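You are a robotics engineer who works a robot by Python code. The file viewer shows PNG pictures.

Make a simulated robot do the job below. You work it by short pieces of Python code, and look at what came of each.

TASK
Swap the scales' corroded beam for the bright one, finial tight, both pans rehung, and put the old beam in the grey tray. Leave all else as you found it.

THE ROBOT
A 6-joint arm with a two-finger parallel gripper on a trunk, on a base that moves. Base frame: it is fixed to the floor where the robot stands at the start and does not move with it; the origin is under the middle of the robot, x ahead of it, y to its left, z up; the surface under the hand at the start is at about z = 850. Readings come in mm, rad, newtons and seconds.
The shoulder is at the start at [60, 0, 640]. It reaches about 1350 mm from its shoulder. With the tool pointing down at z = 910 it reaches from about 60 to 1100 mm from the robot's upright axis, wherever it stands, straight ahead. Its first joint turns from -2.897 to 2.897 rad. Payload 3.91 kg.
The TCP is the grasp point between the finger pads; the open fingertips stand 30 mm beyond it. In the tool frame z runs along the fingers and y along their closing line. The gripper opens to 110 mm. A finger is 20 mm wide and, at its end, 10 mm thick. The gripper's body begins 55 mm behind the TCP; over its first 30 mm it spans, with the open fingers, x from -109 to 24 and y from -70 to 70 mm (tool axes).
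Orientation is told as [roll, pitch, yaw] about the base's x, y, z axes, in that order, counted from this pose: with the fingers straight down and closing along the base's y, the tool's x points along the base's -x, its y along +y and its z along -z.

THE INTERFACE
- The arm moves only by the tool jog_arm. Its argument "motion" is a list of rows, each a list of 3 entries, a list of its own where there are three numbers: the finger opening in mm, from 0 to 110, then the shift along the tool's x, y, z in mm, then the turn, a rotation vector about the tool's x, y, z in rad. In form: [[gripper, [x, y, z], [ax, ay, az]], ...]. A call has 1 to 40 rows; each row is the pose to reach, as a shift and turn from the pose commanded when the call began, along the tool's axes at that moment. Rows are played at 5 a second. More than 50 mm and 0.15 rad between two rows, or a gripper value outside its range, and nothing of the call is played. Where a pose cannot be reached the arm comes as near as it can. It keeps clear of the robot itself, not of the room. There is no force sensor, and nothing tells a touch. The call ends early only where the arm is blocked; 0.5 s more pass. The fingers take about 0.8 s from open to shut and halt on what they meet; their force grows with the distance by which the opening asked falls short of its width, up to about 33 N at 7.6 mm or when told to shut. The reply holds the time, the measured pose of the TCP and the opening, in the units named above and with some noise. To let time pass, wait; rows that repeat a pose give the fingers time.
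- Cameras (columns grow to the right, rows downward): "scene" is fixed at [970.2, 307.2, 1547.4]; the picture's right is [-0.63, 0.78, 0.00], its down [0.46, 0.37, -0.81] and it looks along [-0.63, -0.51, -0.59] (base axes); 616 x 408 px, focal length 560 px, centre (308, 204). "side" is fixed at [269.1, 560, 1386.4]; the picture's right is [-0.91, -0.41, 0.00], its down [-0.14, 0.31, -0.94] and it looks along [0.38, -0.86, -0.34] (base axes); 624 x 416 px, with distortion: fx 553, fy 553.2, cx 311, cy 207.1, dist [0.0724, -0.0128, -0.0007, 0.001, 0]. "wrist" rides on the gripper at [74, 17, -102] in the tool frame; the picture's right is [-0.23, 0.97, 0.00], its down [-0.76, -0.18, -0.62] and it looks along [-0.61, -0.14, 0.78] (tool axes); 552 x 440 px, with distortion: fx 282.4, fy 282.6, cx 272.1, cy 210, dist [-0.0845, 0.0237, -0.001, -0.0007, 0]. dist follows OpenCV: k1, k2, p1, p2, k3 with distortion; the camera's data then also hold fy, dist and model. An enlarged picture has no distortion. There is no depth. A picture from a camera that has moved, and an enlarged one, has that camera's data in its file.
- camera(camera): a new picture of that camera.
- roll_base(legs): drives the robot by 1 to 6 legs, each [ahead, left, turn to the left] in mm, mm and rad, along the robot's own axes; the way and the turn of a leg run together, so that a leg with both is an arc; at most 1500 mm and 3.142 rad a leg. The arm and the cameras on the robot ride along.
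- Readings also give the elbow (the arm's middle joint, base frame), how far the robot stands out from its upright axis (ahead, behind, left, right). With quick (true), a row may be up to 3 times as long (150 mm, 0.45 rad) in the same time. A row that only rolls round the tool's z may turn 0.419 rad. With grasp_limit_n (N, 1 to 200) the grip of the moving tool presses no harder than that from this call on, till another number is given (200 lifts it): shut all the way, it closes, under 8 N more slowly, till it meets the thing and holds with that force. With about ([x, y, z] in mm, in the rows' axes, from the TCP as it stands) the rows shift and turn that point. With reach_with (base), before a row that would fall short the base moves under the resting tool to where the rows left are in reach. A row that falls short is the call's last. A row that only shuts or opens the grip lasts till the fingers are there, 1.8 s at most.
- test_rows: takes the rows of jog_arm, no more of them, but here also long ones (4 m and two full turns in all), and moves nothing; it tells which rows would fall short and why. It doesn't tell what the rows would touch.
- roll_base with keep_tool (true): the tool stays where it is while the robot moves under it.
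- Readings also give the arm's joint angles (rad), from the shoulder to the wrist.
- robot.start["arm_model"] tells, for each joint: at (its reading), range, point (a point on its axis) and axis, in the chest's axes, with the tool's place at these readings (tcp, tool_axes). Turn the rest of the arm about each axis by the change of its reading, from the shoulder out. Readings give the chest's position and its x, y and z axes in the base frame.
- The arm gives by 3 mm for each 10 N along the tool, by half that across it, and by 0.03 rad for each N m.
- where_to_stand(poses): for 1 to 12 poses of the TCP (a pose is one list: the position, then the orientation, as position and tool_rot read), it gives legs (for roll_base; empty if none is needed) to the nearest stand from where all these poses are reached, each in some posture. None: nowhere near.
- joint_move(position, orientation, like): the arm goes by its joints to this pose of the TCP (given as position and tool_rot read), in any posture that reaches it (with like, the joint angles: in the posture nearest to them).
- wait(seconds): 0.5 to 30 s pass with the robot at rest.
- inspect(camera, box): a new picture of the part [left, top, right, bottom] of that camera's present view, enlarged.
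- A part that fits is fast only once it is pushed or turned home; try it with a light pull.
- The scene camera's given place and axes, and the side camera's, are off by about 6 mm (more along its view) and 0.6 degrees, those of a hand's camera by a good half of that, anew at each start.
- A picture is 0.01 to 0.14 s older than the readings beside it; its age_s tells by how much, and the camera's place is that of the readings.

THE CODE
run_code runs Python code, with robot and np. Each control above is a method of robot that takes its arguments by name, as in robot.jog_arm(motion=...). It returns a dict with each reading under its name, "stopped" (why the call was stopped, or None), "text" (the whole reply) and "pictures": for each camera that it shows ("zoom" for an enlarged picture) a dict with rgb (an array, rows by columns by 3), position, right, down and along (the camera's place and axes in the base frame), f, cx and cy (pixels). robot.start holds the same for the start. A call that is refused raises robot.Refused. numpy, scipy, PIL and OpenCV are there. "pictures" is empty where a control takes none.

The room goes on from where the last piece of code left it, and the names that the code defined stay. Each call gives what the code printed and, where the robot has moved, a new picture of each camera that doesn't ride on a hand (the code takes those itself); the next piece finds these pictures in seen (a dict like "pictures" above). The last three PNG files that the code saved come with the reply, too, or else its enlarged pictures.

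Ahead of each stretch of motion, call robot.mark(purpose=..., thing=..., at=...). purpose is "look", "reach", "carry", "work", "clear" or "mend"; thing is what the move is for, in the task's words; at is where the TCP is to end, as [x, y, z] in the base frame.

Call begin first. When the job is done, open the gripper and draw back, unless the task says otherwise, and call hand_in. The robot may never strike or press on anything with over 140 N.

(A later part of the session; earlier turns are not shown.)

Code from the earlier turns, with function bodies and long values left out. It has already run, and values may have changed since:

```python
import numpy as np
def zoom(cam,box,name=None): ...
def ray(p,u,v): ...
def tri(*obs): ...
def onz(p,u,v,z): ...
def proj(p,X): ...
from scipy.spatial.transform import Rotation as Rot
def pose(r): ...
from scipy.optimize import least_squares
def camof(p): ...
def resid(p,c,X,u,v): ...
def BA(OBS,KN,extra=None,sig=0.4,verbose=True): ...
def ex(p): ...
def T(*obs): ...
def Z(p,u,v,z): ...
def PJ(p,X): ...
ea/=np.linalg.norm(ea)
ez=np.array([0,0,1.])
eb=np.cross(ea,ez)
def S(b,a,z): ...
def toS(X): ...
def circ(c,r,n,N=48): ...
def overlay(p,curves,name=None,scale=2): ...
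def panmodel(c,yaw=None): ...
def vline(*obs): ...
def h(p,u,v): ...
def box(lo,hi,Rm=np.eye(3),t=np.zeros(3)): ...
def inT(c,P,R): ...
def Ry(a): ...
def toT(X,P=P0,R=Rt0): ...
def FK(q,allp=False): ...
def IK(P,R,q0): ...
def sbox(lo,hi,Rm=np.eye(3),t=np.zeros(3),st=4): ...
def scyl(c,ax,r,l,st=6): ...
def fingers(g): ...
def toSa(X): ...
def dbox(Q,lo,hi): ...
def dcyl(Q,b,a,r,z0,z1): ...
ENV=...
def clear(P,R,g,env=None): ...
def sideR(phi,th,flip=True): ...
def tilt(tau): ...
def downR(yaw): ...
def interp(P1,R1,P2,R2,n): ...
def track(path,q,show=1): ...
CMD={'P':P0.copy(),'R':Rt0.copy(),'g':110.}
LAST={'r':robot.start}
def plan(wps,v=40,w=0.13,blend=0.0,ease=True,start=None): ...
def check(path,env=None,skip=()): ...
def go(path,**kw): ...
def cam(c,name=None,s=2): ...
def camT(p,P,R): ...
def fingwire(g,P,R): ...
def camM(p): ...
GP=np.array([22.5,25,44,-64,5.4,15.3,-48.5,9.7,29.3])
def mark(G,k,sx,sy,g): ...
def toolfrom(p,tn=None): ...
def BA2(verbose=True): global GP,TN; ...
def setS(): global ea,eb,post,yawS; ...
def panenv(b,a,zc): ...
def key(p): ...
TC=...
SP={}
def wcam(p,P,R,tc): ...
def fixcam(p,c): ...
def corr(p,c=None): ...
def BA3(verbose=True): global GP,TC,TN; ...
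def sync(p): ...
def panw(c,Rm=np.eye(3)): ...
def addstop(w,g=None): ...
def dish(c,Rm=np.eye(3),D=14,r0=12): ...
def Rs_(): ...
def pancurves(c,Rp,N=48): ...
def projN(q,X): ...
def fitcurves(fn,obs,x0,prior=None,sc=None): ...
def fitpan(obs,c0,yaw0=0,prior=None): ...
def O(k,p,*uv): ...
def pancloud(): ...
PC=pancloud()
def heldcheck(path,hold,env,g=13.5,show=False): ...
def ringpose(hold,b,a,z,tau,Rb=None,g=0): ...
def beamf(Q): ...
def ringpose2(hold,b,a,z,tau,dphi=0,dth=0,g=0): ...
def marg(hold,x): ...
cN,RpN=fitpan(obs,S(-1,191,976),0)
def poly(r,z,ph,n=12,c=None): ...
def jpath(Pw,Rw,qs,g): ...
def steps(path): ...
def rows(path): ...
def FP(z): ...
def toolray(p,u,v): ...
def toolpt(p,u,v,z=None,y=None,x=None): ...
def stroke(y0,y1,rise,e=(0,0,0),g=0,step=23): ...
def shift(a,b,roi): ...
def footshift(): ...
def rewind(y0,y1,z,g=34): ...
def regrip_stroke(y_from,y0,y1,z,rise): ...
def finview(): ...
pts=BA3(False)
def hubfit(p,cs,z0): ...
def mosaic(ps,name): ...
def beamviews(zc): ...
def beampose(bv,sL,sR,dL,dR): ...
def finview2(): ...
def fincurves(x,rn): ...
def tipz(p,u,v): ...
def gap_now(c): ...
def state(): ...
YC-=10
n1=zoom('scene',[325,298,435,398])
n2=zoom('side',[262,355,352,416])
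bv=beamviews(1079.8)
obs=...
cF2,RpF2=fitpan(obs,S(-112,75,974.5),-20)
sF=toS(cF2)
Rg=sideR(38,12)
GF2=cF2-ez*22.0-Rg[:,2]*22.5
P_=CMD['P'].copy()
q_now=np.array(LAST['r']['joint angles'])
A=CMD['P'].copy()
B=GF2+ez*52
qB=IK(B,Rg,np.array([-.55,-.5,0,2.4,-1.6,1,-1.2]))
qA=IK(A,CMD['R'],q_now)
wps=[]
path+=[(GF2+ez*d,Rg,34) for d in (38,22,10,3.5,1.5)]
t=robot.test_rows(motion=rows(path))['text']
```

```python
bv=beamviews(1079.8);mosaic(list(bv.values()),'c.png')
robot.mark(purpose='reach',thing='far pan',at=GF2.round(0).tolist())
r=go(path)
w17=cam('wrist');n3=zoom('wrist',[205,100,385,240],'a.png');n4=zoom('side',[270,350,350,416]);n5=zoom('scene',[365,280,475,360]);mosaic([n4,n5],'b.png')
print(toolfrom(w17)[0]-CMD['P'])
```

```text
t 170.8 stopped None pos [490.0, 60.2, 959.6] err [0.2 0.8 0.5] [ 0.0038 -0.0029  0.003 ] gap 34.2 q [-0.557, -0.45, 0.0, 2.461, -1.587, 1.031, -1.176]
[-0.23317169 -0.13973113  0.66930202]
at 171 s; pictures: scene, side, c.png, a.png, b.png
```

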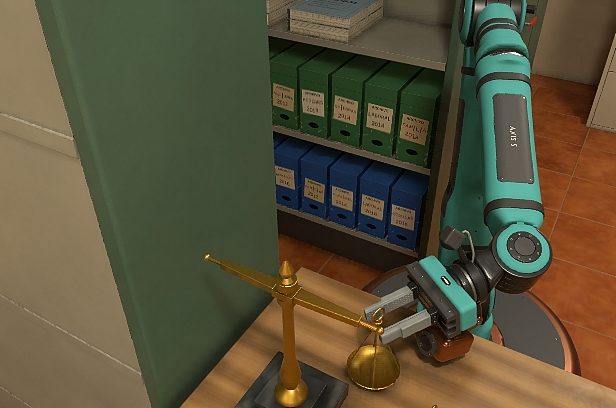

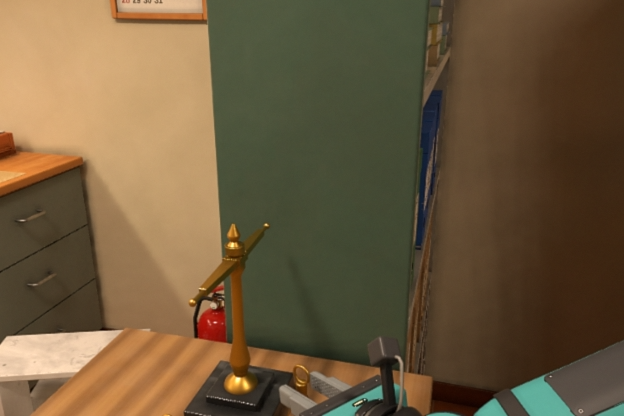

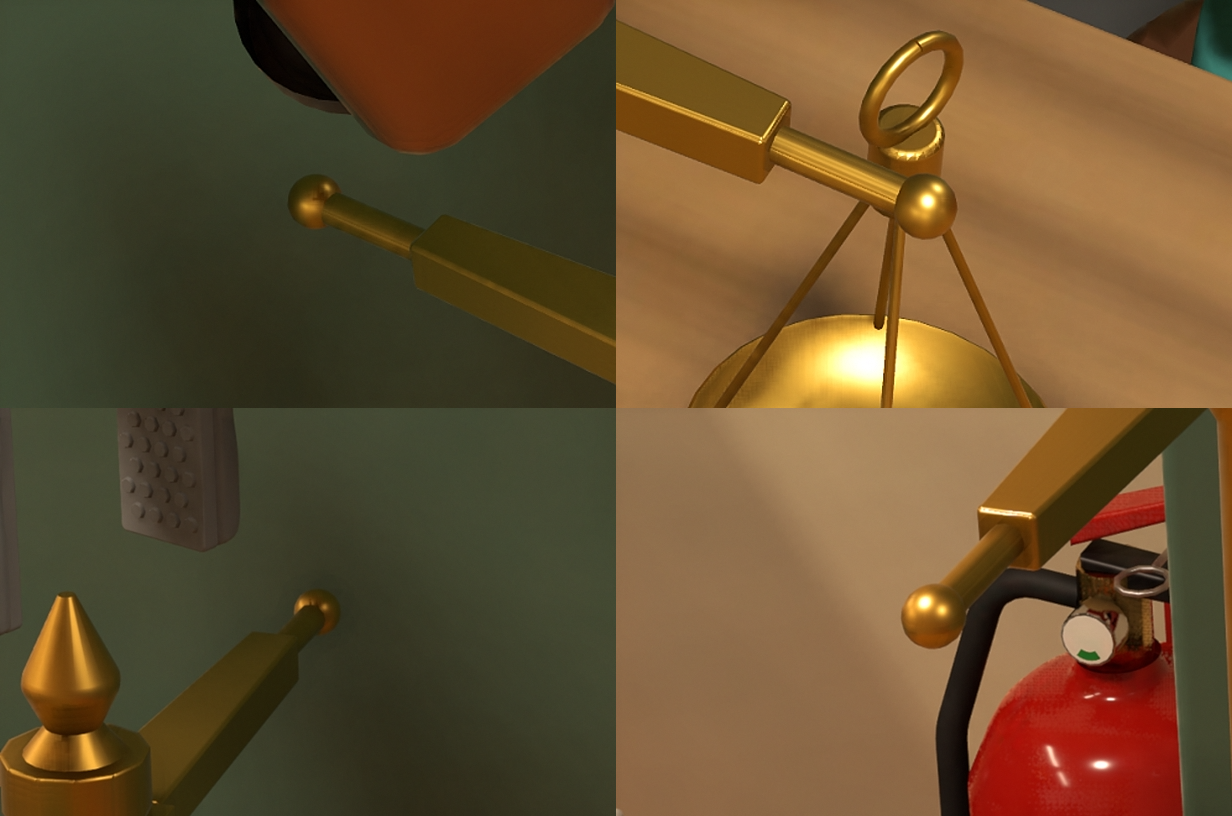

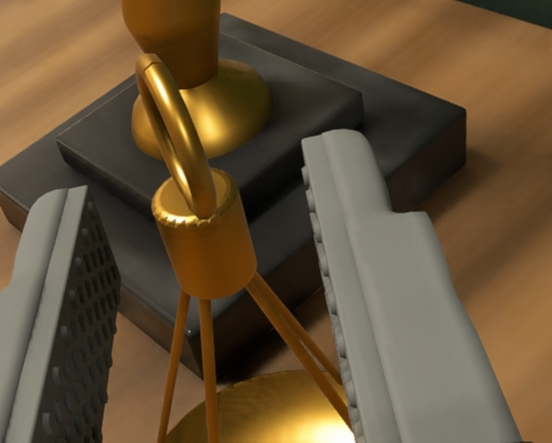

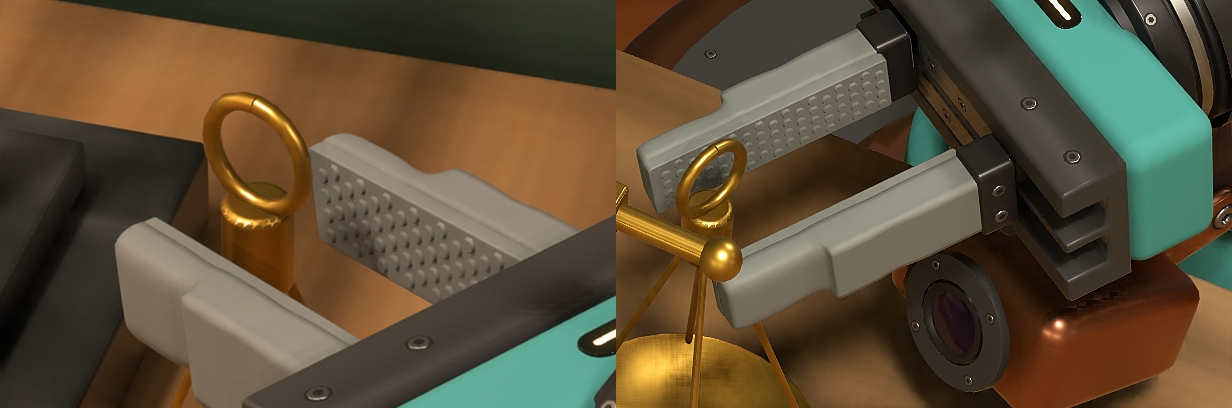

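```python
BL,BR=beampose(bv,(315,201.5),(926,206),(316.5,612),(933,616))
def toolfit(w,marks,world=(),g=None):
    Pr,Rr=pose(LAST['r']);Pc,Rc=toolfrom(w);g=LAST['r']['finger_gap'] if g is None else g
    def f(x):
        P=Pr+x[:3];R=Rot.from_rotvec(x[3:]).as_matrix()@Rr
        r=list(x[:3]/0.7)+list(x[3:]/0.002)+list((P-Pc)/0.7)+list(Rot.from_matrix(R@Rc.T).as_rotvec()/0.002)
        for k,sx,sy,p,u,v in marks:
            X=P+R@mark(GP,k,sx,sy,g);q=corr(p);r+=list((proj(q,X)-[u,v])/p['f']*np.linalg.norm(X-q['position'])/0.25)
        for X,p,u,v in world:
            q=wcam(p,P,R,TC);r+=list((proj(q,X)-[u,v])/p['f']*np.linalg.norm(X-q['position'])/0.25)
        return r
    s=least_squares(f,np.zeros(6),x_scale=[1,1,1,.002,.002,.002]);P=Pr+s.x[:3];R=Rot.from_rotvec(s.x[3:]).as_matrix()@Rr
    SP[key(w)]=(P,R);print('true-cmd',(P-CMD['P']).round(2),'max res',np.abs(s.fun).max().round(1));return P,R
Pt,Rt=toolfit(w17,[('r2',1,-1,n4,318,394),('r1',1,-1,n4,419,343),('r1',1,-1,n5,1029-616,103),('r2',1,-1,n5,1072-616,157),('f',1,-1,n5,999-616,190),('f',-1,-1,n5,1000-616,216)],[(cF2+ez*12.6,n3,150,60)],34)
print('hub in tool',Rt.T@(cF2-ez*19.7-Pt),'want',Rg.T@(cF2-ez*19.7-GF2))
d=GF2-Pt;print(d)
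Pg=CMD['P']+d
r=go([(Pg,Rg,26),(Pg,Rg,0)],grasp_limit_n=25)
w18=cam('wrist');n6=zoom('wrist',[215,105,365,275]);n7=zoom('side',[270,350,350,416]);n8=zoom('scene',[335,290,465,400])
overlay(n6,[],'a.png');overlay(n7,[],'b.png');overlay(n8,[],'c.png');
```

```text
[-1.0000e-01 -1.1990e+02  1.0798e+03] [0.0, 0.0] [-1.0000e-01  1.1990e+02  1.0798e+03] [0.0, 0.0] mid [-1.0000e-01 -0.0000e+00  1.0798e+03]
true-cmd [-0.7  -0.1   0.62] max res 1.3
hub in tool [ 0.28896345 -0.33839921 23.00982607] want [2.24973948e+00 1.63005115e-14 2.20218031e+01]
[ 0.69681156  0.10000936 -2.12167276]
t 172.0 stopped None pos [489.6, 59.3, 958.6] err [-0.9 -0.2  1.6] [ 0.0015 -0.0028  0.0023] gap 13.4 q [-0.555, -0.449, 0.0, 2.461, -1.59, 1.031, -1.173]
at 172 s; pictures: scene, side, a.png, b.png, c.png
```

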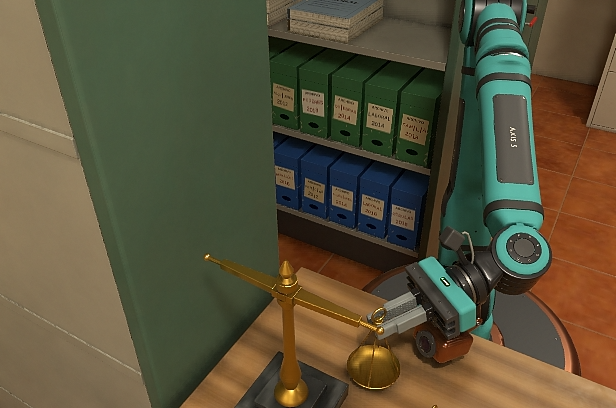

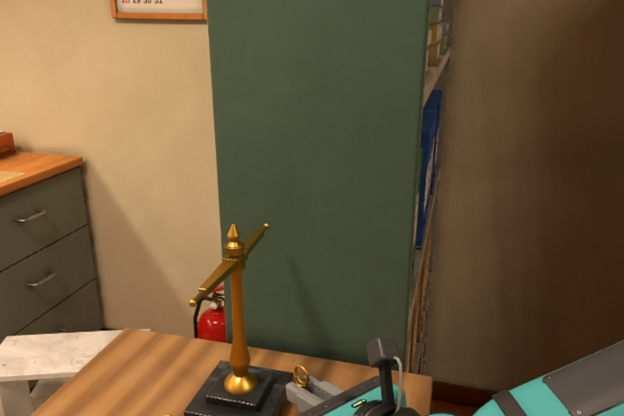

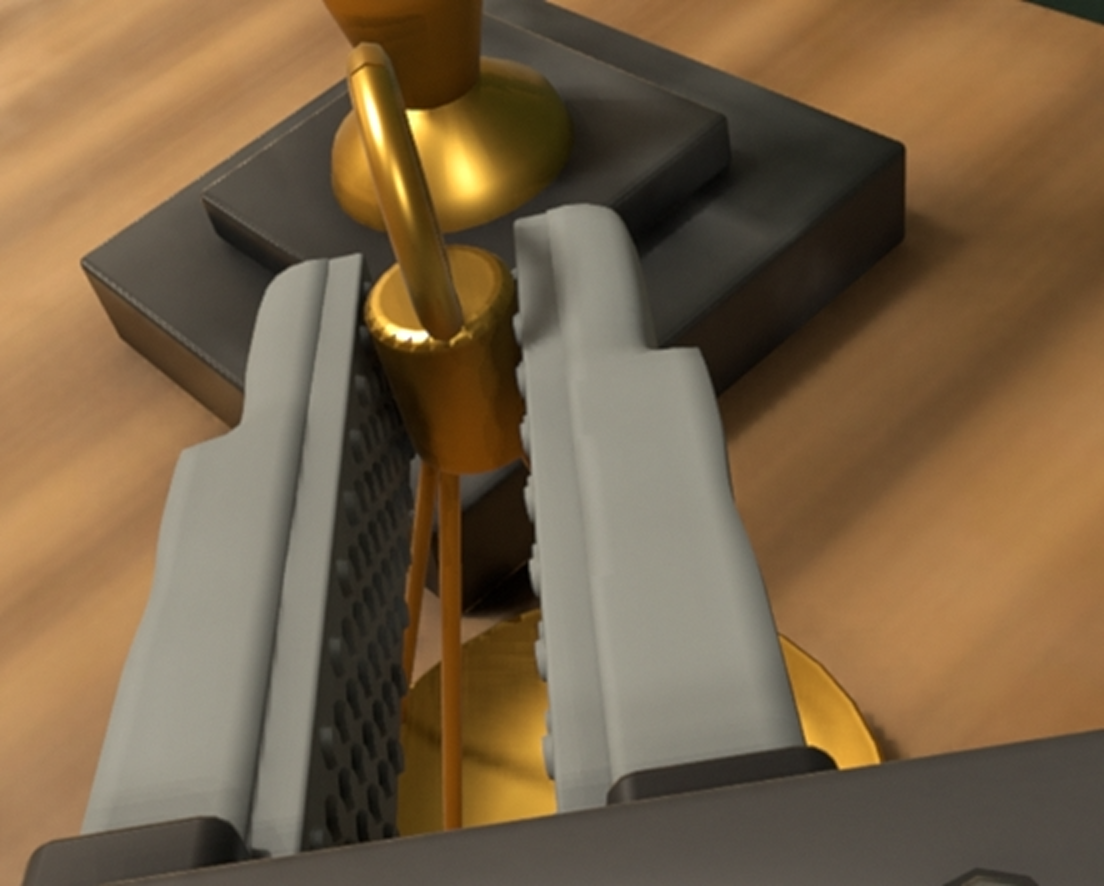

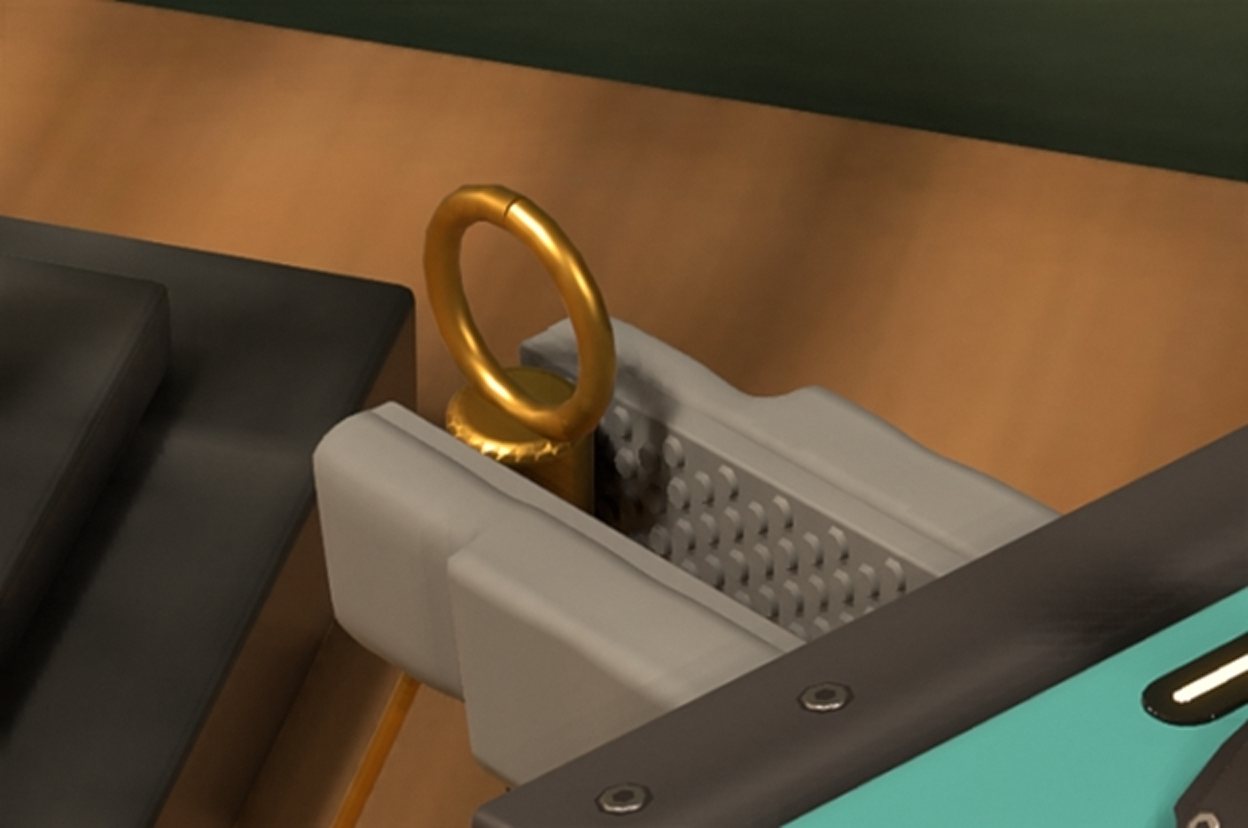

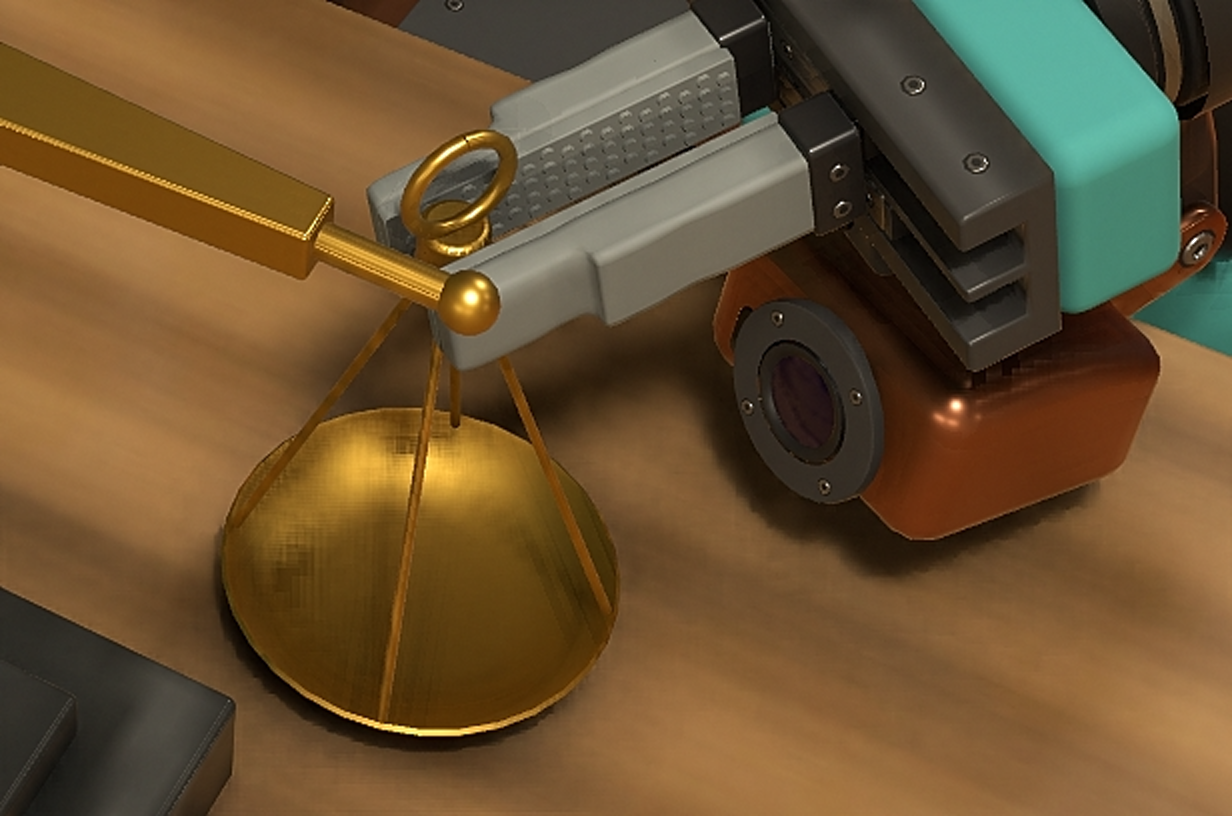

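```python
Pt,Rt=toolfit(w18,[('r2',1,-1,*h(n7,623,797)),('r1',1,-1,*h(n7,825,696)),('r1',1,-1,*h(n8,912,85)),('r2',1,-1,*h(n8,975,162)),('f',1,-1,*h(n8,839,171)),('f',-1,-1,*h(n8,841,209))],[(pts['lo_nm']+[0.3,0,0],*h(n6,905,145))],13.5)
obs=O('ring',n8,(411,205),(430,165),(490,138),(509,160),(495,195),(465,220),(430,230))+O('ring',n7,(443,265),(460,210),(550,240),(585,300),(596,365),(580,415),(540,420),(490,380),(455,325))+O('seam',n8,(468,141))+O('seam',n7,(514,201))+O('seam',n6,(367,59))\
+O('ring',n6,(385,130),(408,200),(432,290))+O('rim',n8,(222,555),(255,655),(340,718),(440,737),(540,714),(600,655),(620,580),(590,490),(500,422),(390,407),(290,440))+O('rim',n6,(440,662),(510,622),(820,660),(870,735))
c,Rp=fitpan(obs,cF2,-31)
holdF=(Rt.T@(c-Pt),Rt.T@Rp);print('ring in tool',holdF[0].round(1))
overlay(n6,list(pancurves(c,Rp).values()),'a.png')
PC['ring']=np.array([[(11.3+1.65*np.cos(q))*np.cos(a),1.65*np.sin(q),(11.3+1.65*np.cos(q))*np.sin(a)] for a in np.linspace(0,2*np.pi,48,endpoint=False) for q in np.linspace(0,2*np.pi,8,endpoint=False)])
for dphi,dth in ((-4,0),(-5,0),(-5,2)):
    print(dphi,dth)
    for (b,a,z,tau) in [(-10,-128.6,1073,10.3),(-3,-129,1077,10.3),(-1,-127,1077.6,9.3),(-0.7,-124,1077.6,8),(-0.3,-121,1077.6,6.8),(0,-117,1077.5,5),(0,-113,1077.4,3.3),(0,-109,1077.3,1.8),(0,-106.5,1077,1)]:
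        print('  ',a,marg(holdF,(b,a,z,tau,dphi,dth)).round(1))
```

```text
true-cmd [-0.26 -0.55  1.77] max res 1.8
rms 0.44 max 1.08
ring [-112.1   74.6  975.2] rot(b,a,z) deg [ -0.3   0.1 -31.5]
ring in tool [20.4 -0.4 16.9]
-4 0
   -128.6 [10.6  7.1  2.7  7.1 11.4]
   -129 [ 5.1  7.2  2.3  6.7 11. ]
   -127 [ 2.7  4.9  2.3  8.4 13.2]
   -124 [ 1.4  3.8  2.6 11.1 16.5]
   -121 [ 1.8  2.8  3.2 13.7 19.8]
   -117 [ 2.5  2.6  3.6 17.3 24.2]
   -113 [ 3.5  3.3  4.3 20.9 28.6]
   -109 [ 4.2  4.2  5.3 24.5 32.9]
   -106.5 [ 4.9  4.   6.3 26.8 35.6]
-5 0
   -128.6 [11.   7.   2.7  7.1  9.9]
   -129 [5.4 7.3 2.3 6.7 9.5]
   -127 [ 3.1  5.   2.3  8.4 11.7]
   -124 [ 1.4  3.9  2.6 11.1 15. ]
   -121 [ 2.   2.8  3.2 13.8 18.2]
   -117 [ 2.7  2.6  3.7 17.3 22.6]
   -113 [ 3.5  3.4  4.3 20.9 27. ]
   -109 [ 4.3  4.2  5.4 24.5 31.4]
   -106.5 [ 5.   4.   6.3 26.9 34.1]
-5 2
   -128.6 [10.9  7.   4.7  7.4  9.2]
   -129 [5.2 7.3 4.3 7.  8.8]
   -127 [ 3.   5.   4.3  8.7 11. ]
   -124 [ 1.   3.9  4.7 11.3 14.4]
   -121 [ 1.4  2.8  5.2 14.  17.7]
   -117 [ 2.1  2.6  5.6 17.6 22.2]
   -113 [ 2.9  3.4  6.3 21.1 26.6]
   -109 [ 3.7  4.2  7.3 24.8 31. ]
   -106.5 [ 4.4  3.9  8.2 27.1 33.8]
at 172 s; pictures: a.png
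```

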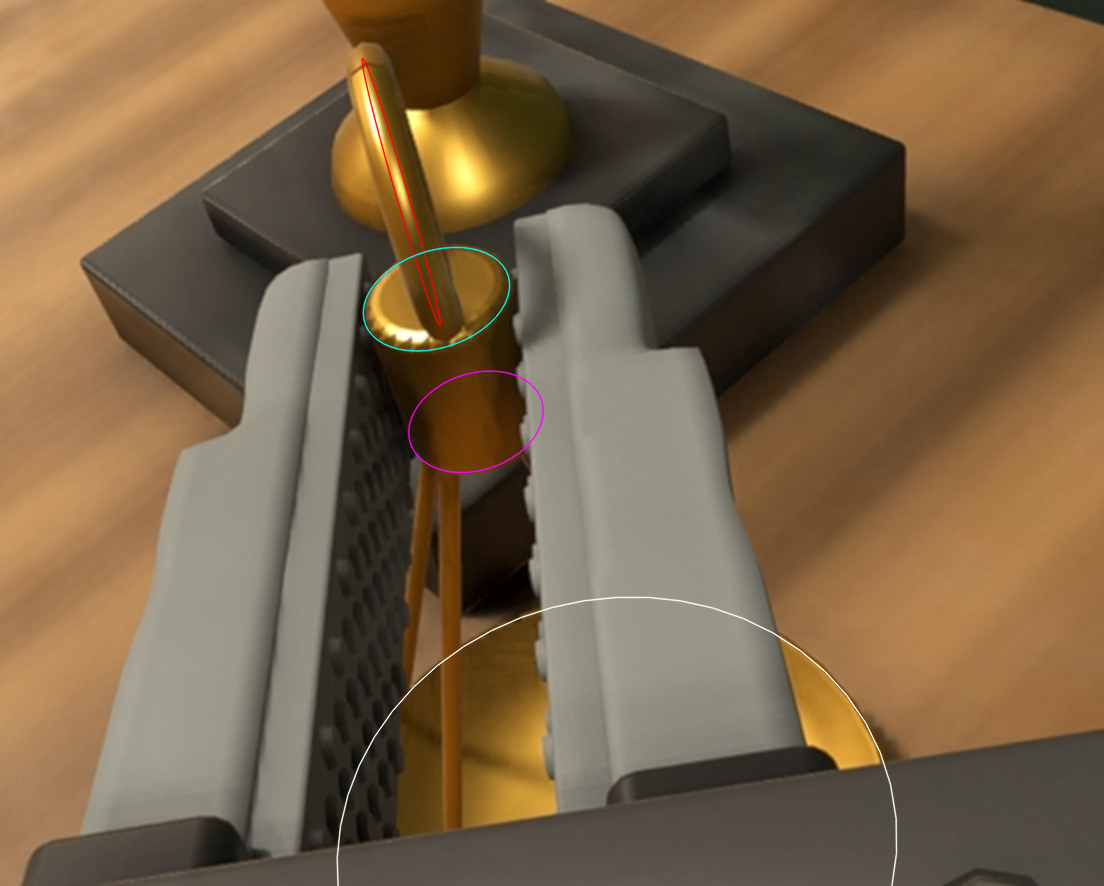

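```python
CMD['P']=CMD['P']+0.5*(Pt-CMD['P'])
def RP(b,a,z,tau,dphi=-5,dth=2,g=0,hold=None): return ringpose2(hold or holdF,b,a,z,tau,dphi,dth,g)
sF=toS(c)
p1=plan([RP(sF[0],sF[1],sF[2]+22,0,3),RP(-105,-10,1030,0,1),RP(-66,-95,1056,3,-2),RP(-36,-115,1066,8,-4.5)],v=27,w=0.06,blend=0.8)
p1=p1[:-1]+[RP(-34,-116,1066.5,8.2,-4.6),RP(-22,-122.5,1070.5,10),RP(-12.5,-126.5,1074.2,10.9),RP(-6.5,-128,1076.3,11.2),RP(-4,-128.3,1077,11.2)]
env={k:v for k,v in ENV.items() if k!='panF'}
heldcheck(p1,holdF,env,show=True);check([(P,R,13.5) for P,R,g in p1],env);print(steps(p1))
```

```text
[-111.9   73.9  987.8] [('dish-table', 10.0), ('dish-post', 17.0), ('copper-table', 32.5), ('dish-panN', 84.3)]
[-110.7   58.5 1002.7] [('dish-post', 21.0), ('dish-table', 24.9), ('copper-table', 47.4), ('dish-panN', 98.6)]
[-108.8   35.6 1012.3] [('dish-post', 28.0), ('dish-table', 34.5), ('copper-table', 57.0), ('fing-post', 90.3)]
[-106.8   12.  1021.5] [('dish-post', 31.9), ('dish-table', 43.6), ('copper-table', 66.2), ('fing-post', 81.0)]
[-102.5  -11.3 1030. ] [('dish-post', 35.9), ('dish-table', 52.2), ('copper-table', 74.9), ('fing-post', 74.9)]
[ -94.   -33.9 1037.3] [('dish-post', 39.4), ('dish-table', 59.4), ('fing-post', 70.9), ('dish-wall', 80.6)]
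[ -83.8  -56.3 1044.2] [('dish-post', 40.6), ('dish-wall', 59.7), ('dish-table', 66.1), ('ring-beam', 71.3)]
[ -73.4  -78.5 1051. ] [('dish-wall', 39.2), ('dish-post', 47.9), ('fing-wall', 55.4), ('ring-beam', 60.4)]
[ -60.4  -96.8 1057.4] [('dish-wall', 24.0), ('fing-wall', 37.5), ('rail-wall', 46.5), ('ring-beam', 47.0)]
[ -43.9 -109.8 1063.4] [('dish-wall', 16.3), ('fing-wall', 25.2), ('rail-wall', 30.7), ('ring-beam', 30.8)]
[ -34.  -116.  1066.5] [('dish-wall', 13.1), ('fing-wall', 19.4), ('ring-beam', 20.1), ('rail-wall', 22.9)]
[ -22.  -122.5 1070.5] [('ring-beam', 9.2), ('dish-wall', 10.2), ('fing-wall', 13.4), ('rail-wall', 15.4)]
[ -12.5 -126.5 1074.2] [('ring-beam', 5.5), ('dish-wall', 8.0), ('fing-wall', 9.7), ('rail-wall', 11.2)]
[  -6.5 -128.  1076.3] [('fing-beam', 6.7), ('ring-beam', 6.7), ('dish-wall', 7.2), ('fing-wall', 8.2)]
[  -4.  -128.3 1077. ] [('fing-beam', 5.5), ('dish-wall', 6.9), ('ring-beam', 7.4), ('fing-wall', 7.9)]
[('fing-beam', 5.5), ('ring-beam', 5.5), ('dish-wall', 6.9), ('fing-wall', 7.9), ('hub-beam', 8.1), ('rail-wall', 9.3), ('dish-table', 10.0), ('dish-post', 17.0)]
rows 15 joint margin 0.13 max dq 0.12 q end [ 0.16 -0.34  0.    2.16 -1.21  0.17 -1.71] clear [('fing-beam', 5.5), ('fing-wall', 7.9), ('rail-wall', 9.3), ('cam-wall', 29.8), ('copper-table', 32.5)]
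(np.float64(25.53645137623768), 0.051920131490920014)
at 172 s; pictures: none, as the robot has not moved
```

```python
robot.mark(purpose='carry',thing='far pan',at=RP(0,-106,1074,0.5)[0].round(0).tolist())
r=go(p1)
w19=cam('wrist');o1=zoom('wrist',[205,90,335,210]);o2=zoom('side',[235,205,325,270]);o3=zoom('scene',[175,225,295,360])
Pt,Rt=toolfrom(w19);cv=list(pancurves(CMD['P']+CMD['R']@holdF[0],CMD['R']@holdF[1]).values())
overlay(o1,[BL],'a.png');overlay(o2,cv,'b.png');overlay(o3,cv,'c.png');print(Pt-CMD['P'])
```

```text
t 175.6 stopped None pos [624.7, -124.2, 1062.1] err [-0.9  1.1 -0.8] [-0.0035 -0.0041 -0.0012] gap 13.2 q [0.159, -0.347, 0.0, 2.168, -1.269, 0.173, -1.651]
[ 0.02488887 -0.23416438 -0.14606537]
at 176 s; pictures: scene, side, a.png, b.png, c.png
```

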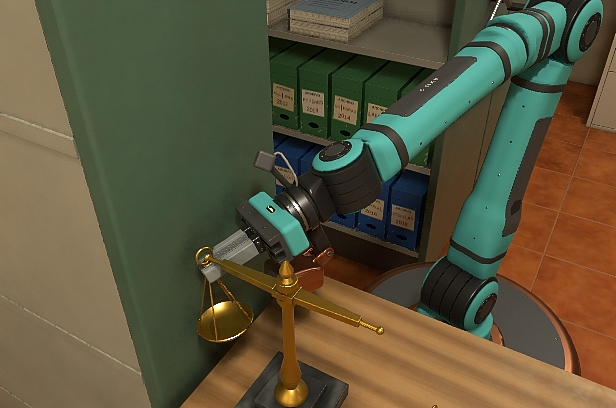

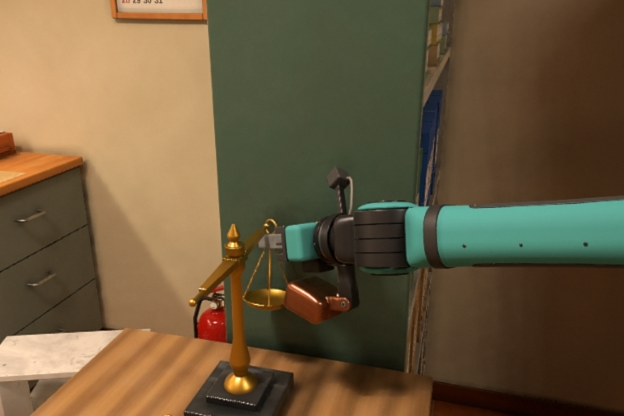

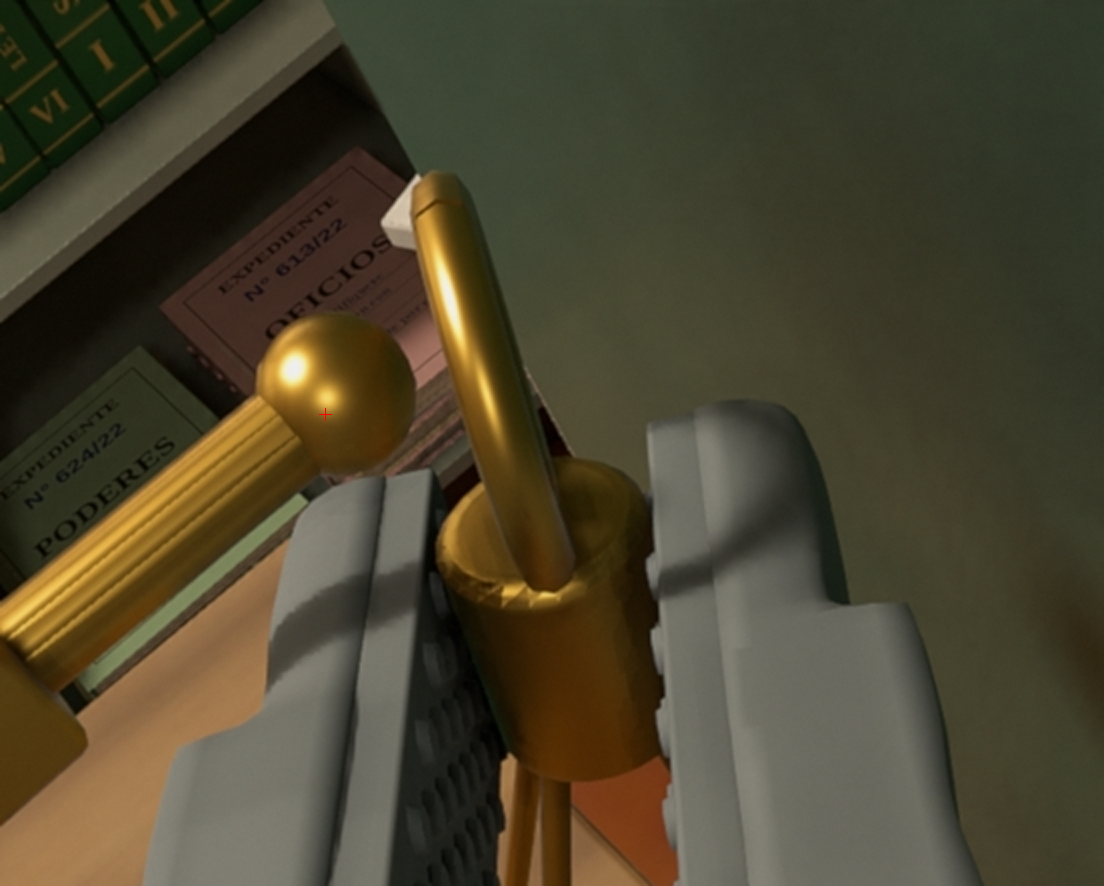

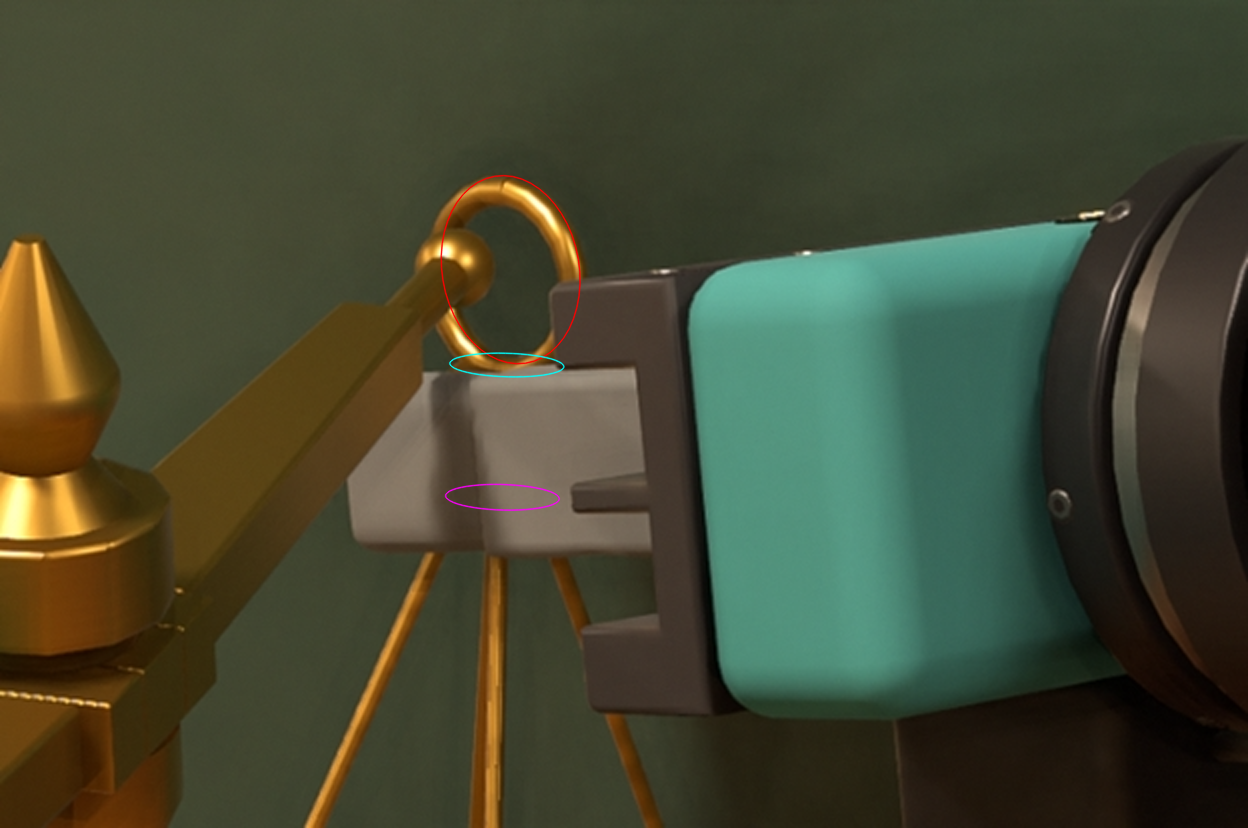

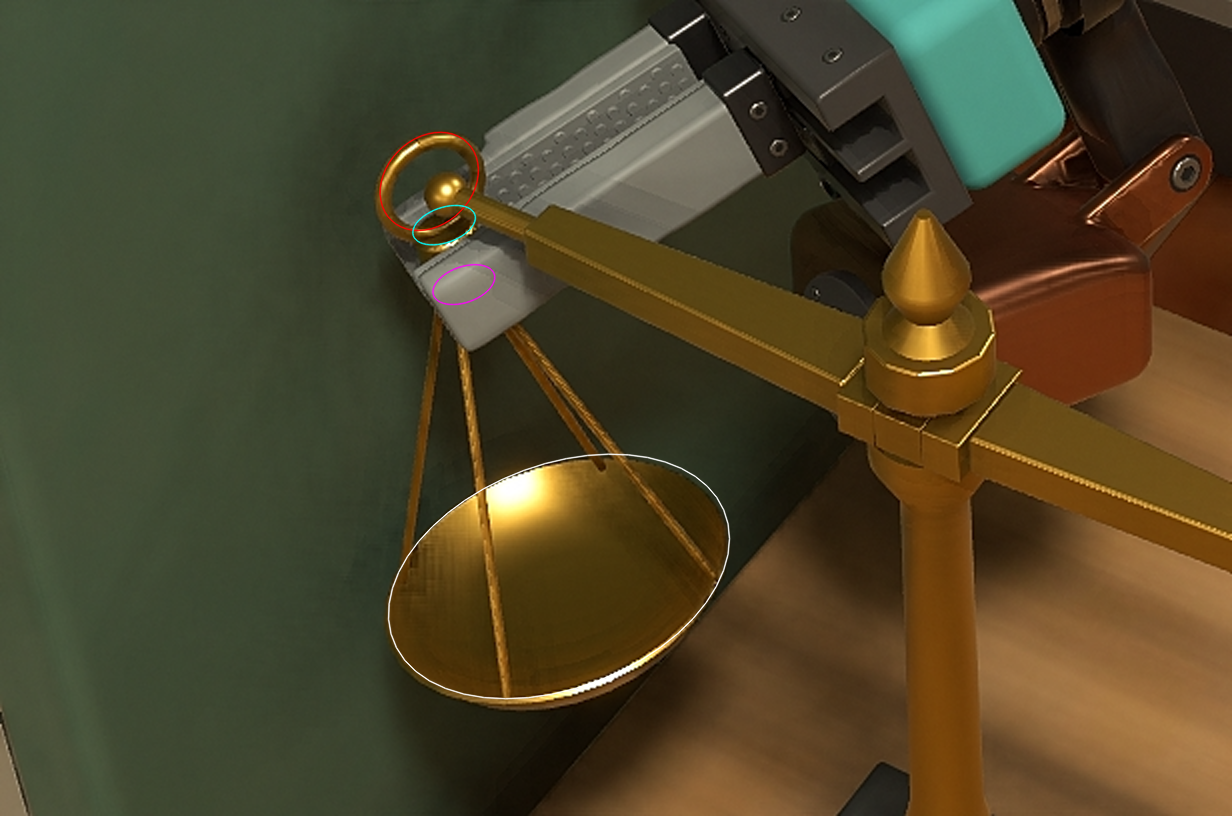

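```python
obs=O('ring',o3,(382,190),(397,158),(445,137),(474,155),(478,185),(400,228),(425,235))+O('ring',o2,(455,205),(500,188),(545,212),(568,265),(455,330),(480,358),(540,352))+O('seam',o3,(419,144))+O('seam',o2,(503,184))\
+O('rim',o3,(388,615),(420,675),(500,703),(600,688),(690,625),(729,540),(700,478),(615,456),(520,474),(430,535))
cc=CMD['P']+CMD['R']@holdF[0]
fn=lambda x:pancurves(x[:3],Rot.from_rotvec(x[3:]).as_matrix()@CMD['R']@holdF[1],96)
x=fitcurves(fn,obs,np.concatenate([cc,np.zeros(3)]),lambda x:x[3:]/0.05,[1,1,1,.02,.02,.02]);print(toS(x[:3]),toS(cc),np.degrees(x[3:]).round(1))
CMD['P']=CMD['P']+0.75*(x[:3]-cc)
K=[(-2.2,-126.3,1077.5,10.2),(-1,-123.7,1077.5,8.6),(-0.3,-120.7,1077.5,7.1),(0,-117,1077.5,5.2),(0,-113,1077.4,3.3),(0,-109.3,1077.1,1.7),(0,-106.8,1076.2,0.7),(0,-106,1074.8,0.3)]
p1=[RP(*k) for k in K];heldcheck(p1,holdF,env,show=True);check([(P,R,13.5) for P,R,g in p1],env)
r=go(p1)
w20=cam('wrist');o4=zoom('wrist',[205,80,345,210]);o5=zoom('side',[235,205,325,270]);o6=zoom('scene',[180,235,280,355])
cv=list(pancurves(CMD['P']+CMD['R']@holdF[0],CMD['R']@holdF[1]).values())
overlay(o4,[BL],'a.png');overlay(o5,cv,'b.png');overlay(o6,cv,'c.png');
```

```text
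rms 0.47 max 1.18
[  -3.4 -127.3 1076.2] [  -4.  -128.3 1077. ] [-0.4  0.4 -0.7]
[  -2.2 -126.3 1077.5] [('fing-beam', 3.0), ('ring-beam', 5.7), ('dish-wall', 6.8), ('hub-beam', 7.8)]
[-1.0000e+00 -1.2370e+02  1.0775e+03] [('fing-beam', 1.0), ('ring-beam', 3.9), ('dish-wall', 6.2), ('hub-beam', 8.7)]
[-3.0000e-01 -1.2070e+02  1.0775e+03] [('fing-beam', 1.3), ('ring-beam', 2.7), ('dish-wall', 6.1), ('hub-beam', 9.9)]
[   0.  -117.  1077.5] [('fing-beam', 2.1), ('ring-beam', 2.6), ('dish-wall', 6.0), ('hub-beam', 9.8)]
[  -0.  -113.  1077.4] [('fing-beam', 2.9), ('ring-beam', 3.4), ('dish-wall', 6.3), ('hub-beam', 9.4)]
[  -0.  -109.3 1077.1] [('fing-beam', 3.9), ('ring-beam', 4.0), ('dish-wall', 6.8), ('hub-beam', 10.1)]
[  -0.  -106.8 1076.2] [('ring-beam', 3.1), ('fing-beam', 5.3), ('dish-wall', 7.4), ('hub-beam', 11.0)]
[   0.  -106.  1074.8] [('ring-beam', 1.8), ('fing-beam', 6.8), ('dish-wall', 7.4), ('hub-beam', 12.2)]
[('fing-beam', 1.0), ('ring-beam', 1.8), ('dish-wall', 6.0), ('hub-beam', 7.8), ('fing-wall', 9.7), ('rail-wall', 11.5), ('ring-wall', 20.8), ('hub-wall', 22.3)]
rows 8 joint margin 0.36 max dq 0.11 q end [ 0.08 -0.34  0.    2.2  -1.79  0.29 -1.27] clear [('fing-beam', 1.0), ('fing-wall', 9.7), ('rail-wall', 11.5), ('rail-beam', 25.1), ('rail-post', 27.9)]
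t 177.7 stopped None pos [625.8, -106.7, 1059.3] err [-0.9 -1.1  0.9] [-0.     -0.0036 -0.0007] gap 13.2 q [0.087, -0.351, 0.0, 2.208, -1.808, 0.29, -1.257]
at 178 s; pictures: scene, side, a.png, b.png, c.png
```

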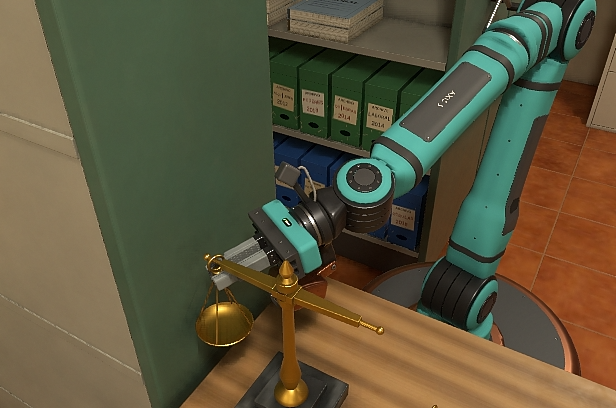

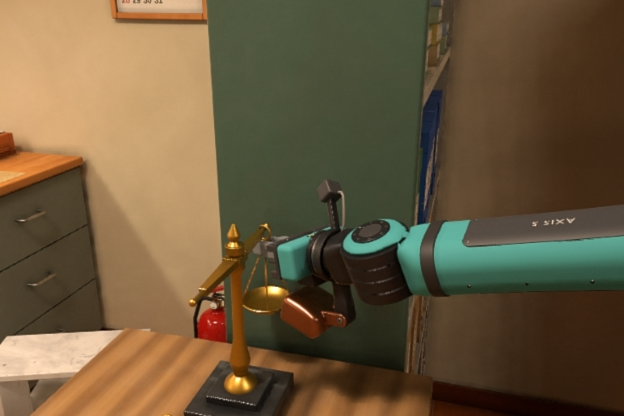

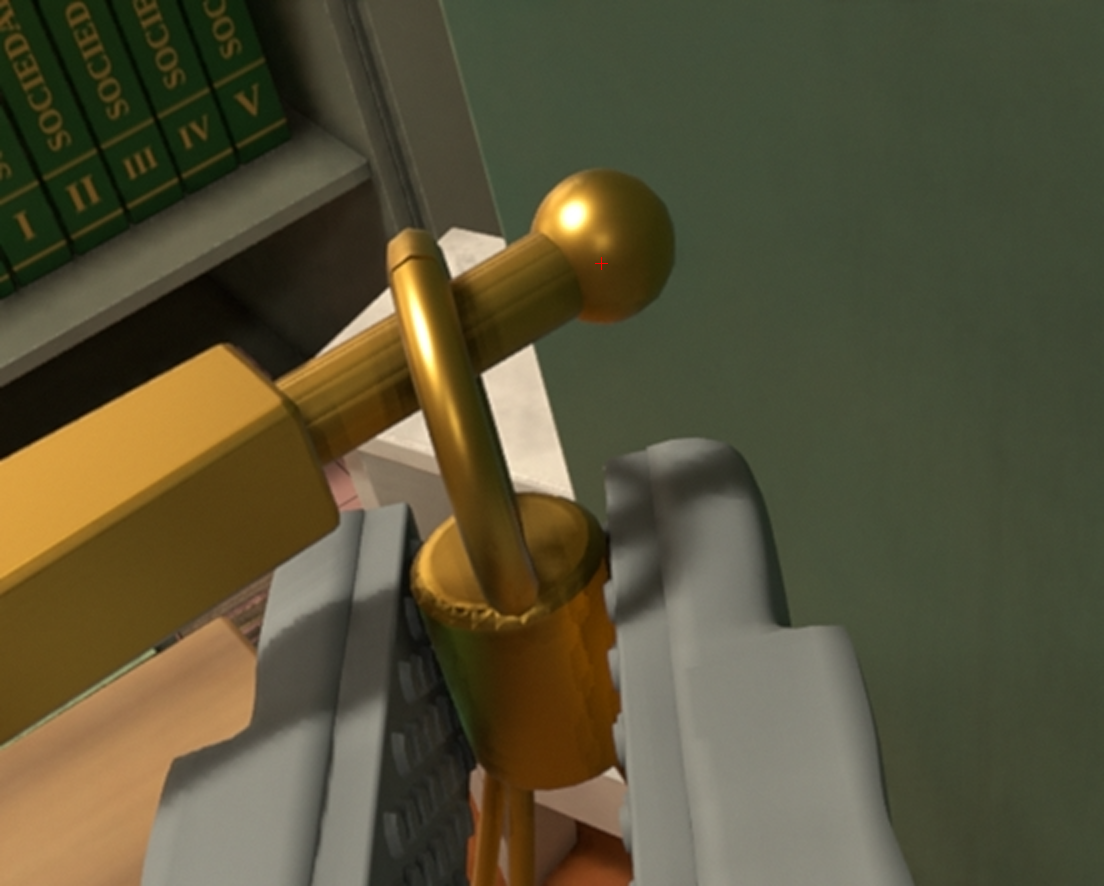

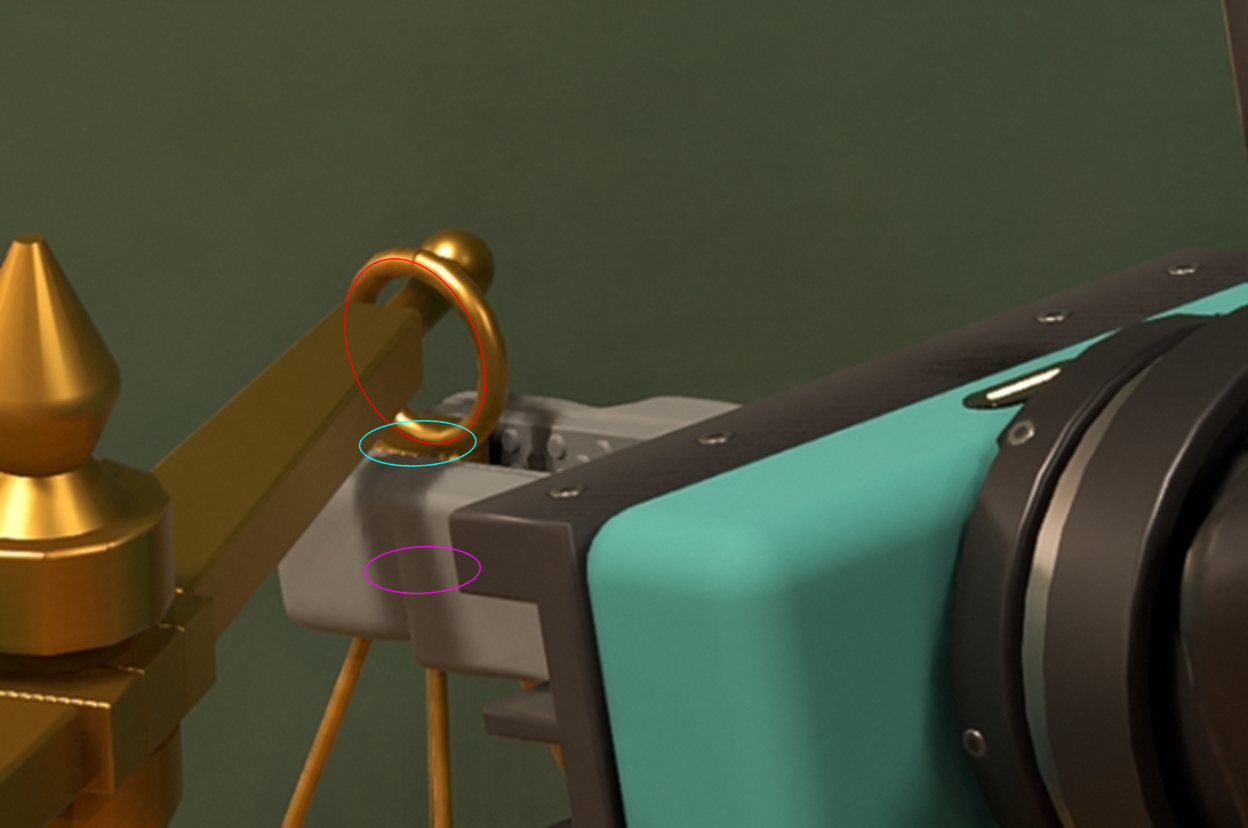

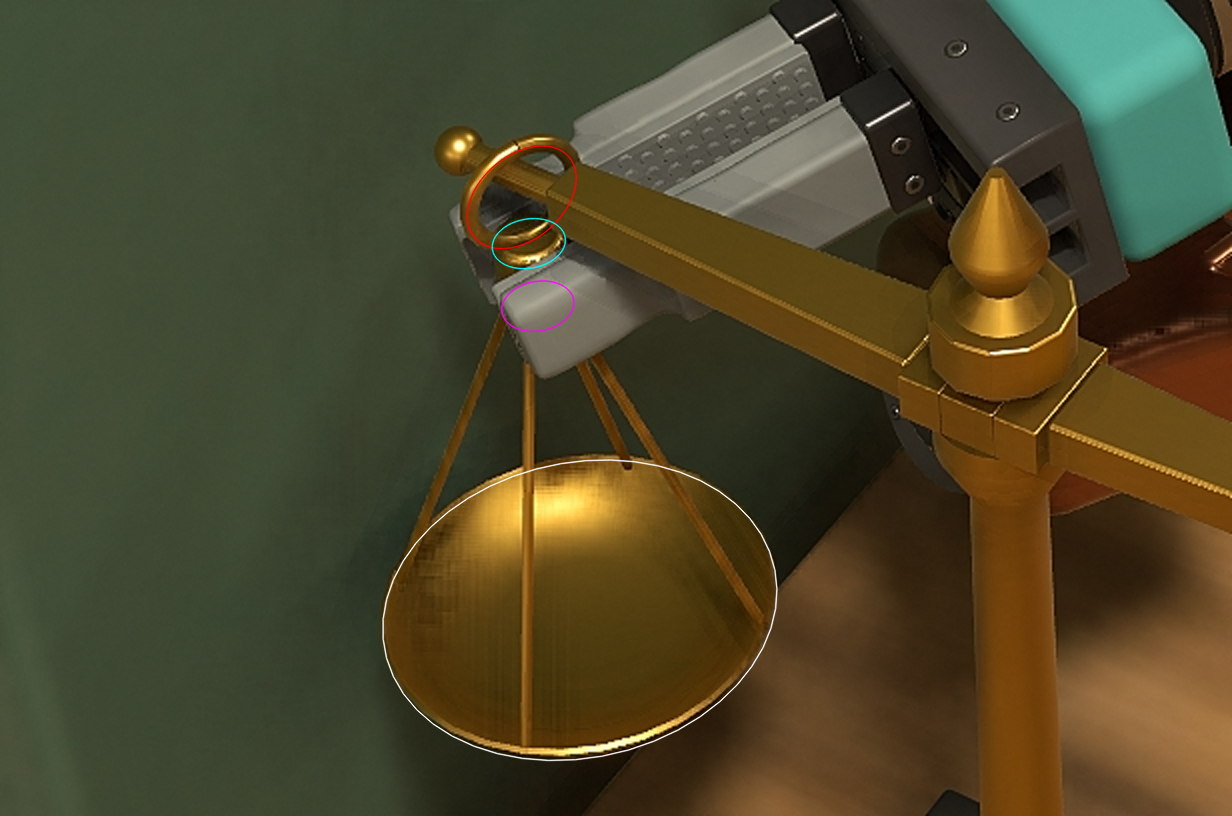

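```python
P_=CMD['P']+eb*0.7+ea*0.6-ez*2.0;R_=CMD['R'].copy()
r=go([(P_,R_,0),(P_,R_,0),(P_,R_,28)])
robot.mark(purpose='clear',thing='far pan',at=(P_-R_[:,2]*40).round(0).tolist())
ENV['panF']=panenv(0,-106,1073)
Rn=sideR(20,12);GN=cN-ez*21.0-Rn[:,2]*22.5
hd_=R_[:,2]*[1,1,0];hd_/=np.linalg.norm(hd_)
path=plan([(P_-hd_*42,R_,28),(S(-88,-10,1056),sideR(28,12),30),(S(-88,150,1010),sideR(22,12),32),(GN-Rn[:,2]*50+ez*4,Rn,32),(GN-Rn[:,2]*24,Rn,32)],v=30,blend=0.7)
check(path);print(steps(path))
robot.mark(purpose='reach',thing='near pan',at=GN.round(0).tolist())
r=go(path)
w21=cam('wrist','w.png');o7=zoom('wrist',[205,70,385,260]);o8=zoom('scene',[180,235,280,355],'b.png')
overlay(o7,list(pancurves(cN,RpN).values()),'a.png');print(toolfrom(w21)[0]-CMD['P'])
```

```text
t 178.7 stopped None pos [626.5, -105.4, 1056.4] err [-0.8 -0.5 -0. ] [-0.0014 -0.0019 -0.0005] gap 28.2 q [0.084, -0.347, 0.0, 2.211, -1.831, 0.293, -1.234]
rows 14 joint margin 0.21 max dq 0.09 q end [-0.65 -0.29  0.    2.35 -1.73  0.84 -1.11] clear [('fing-panF', 7.5), ('fing-beam', 11.5), ('fing-panN', 12.3), ('copper-table', 24.3), ('fing-wall', 29.9)]
(np.float64(29.747605675576136), 0.0187117909838885)
t 182.0 stopped None pos [555.8, 190.8, 961.5] err [-1.3  0.7 -1.7] [ 0.0027 -0.0023 -0.0039] gap 31.3 q [-0.658, -0.295, 0.0, 2.356, -1.728, 0.852, -1.096]
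[-1.65490344  0.97701974 -2.18802504]
at 182 s; pictures: scene, side, w.png, b.png, a.png
```

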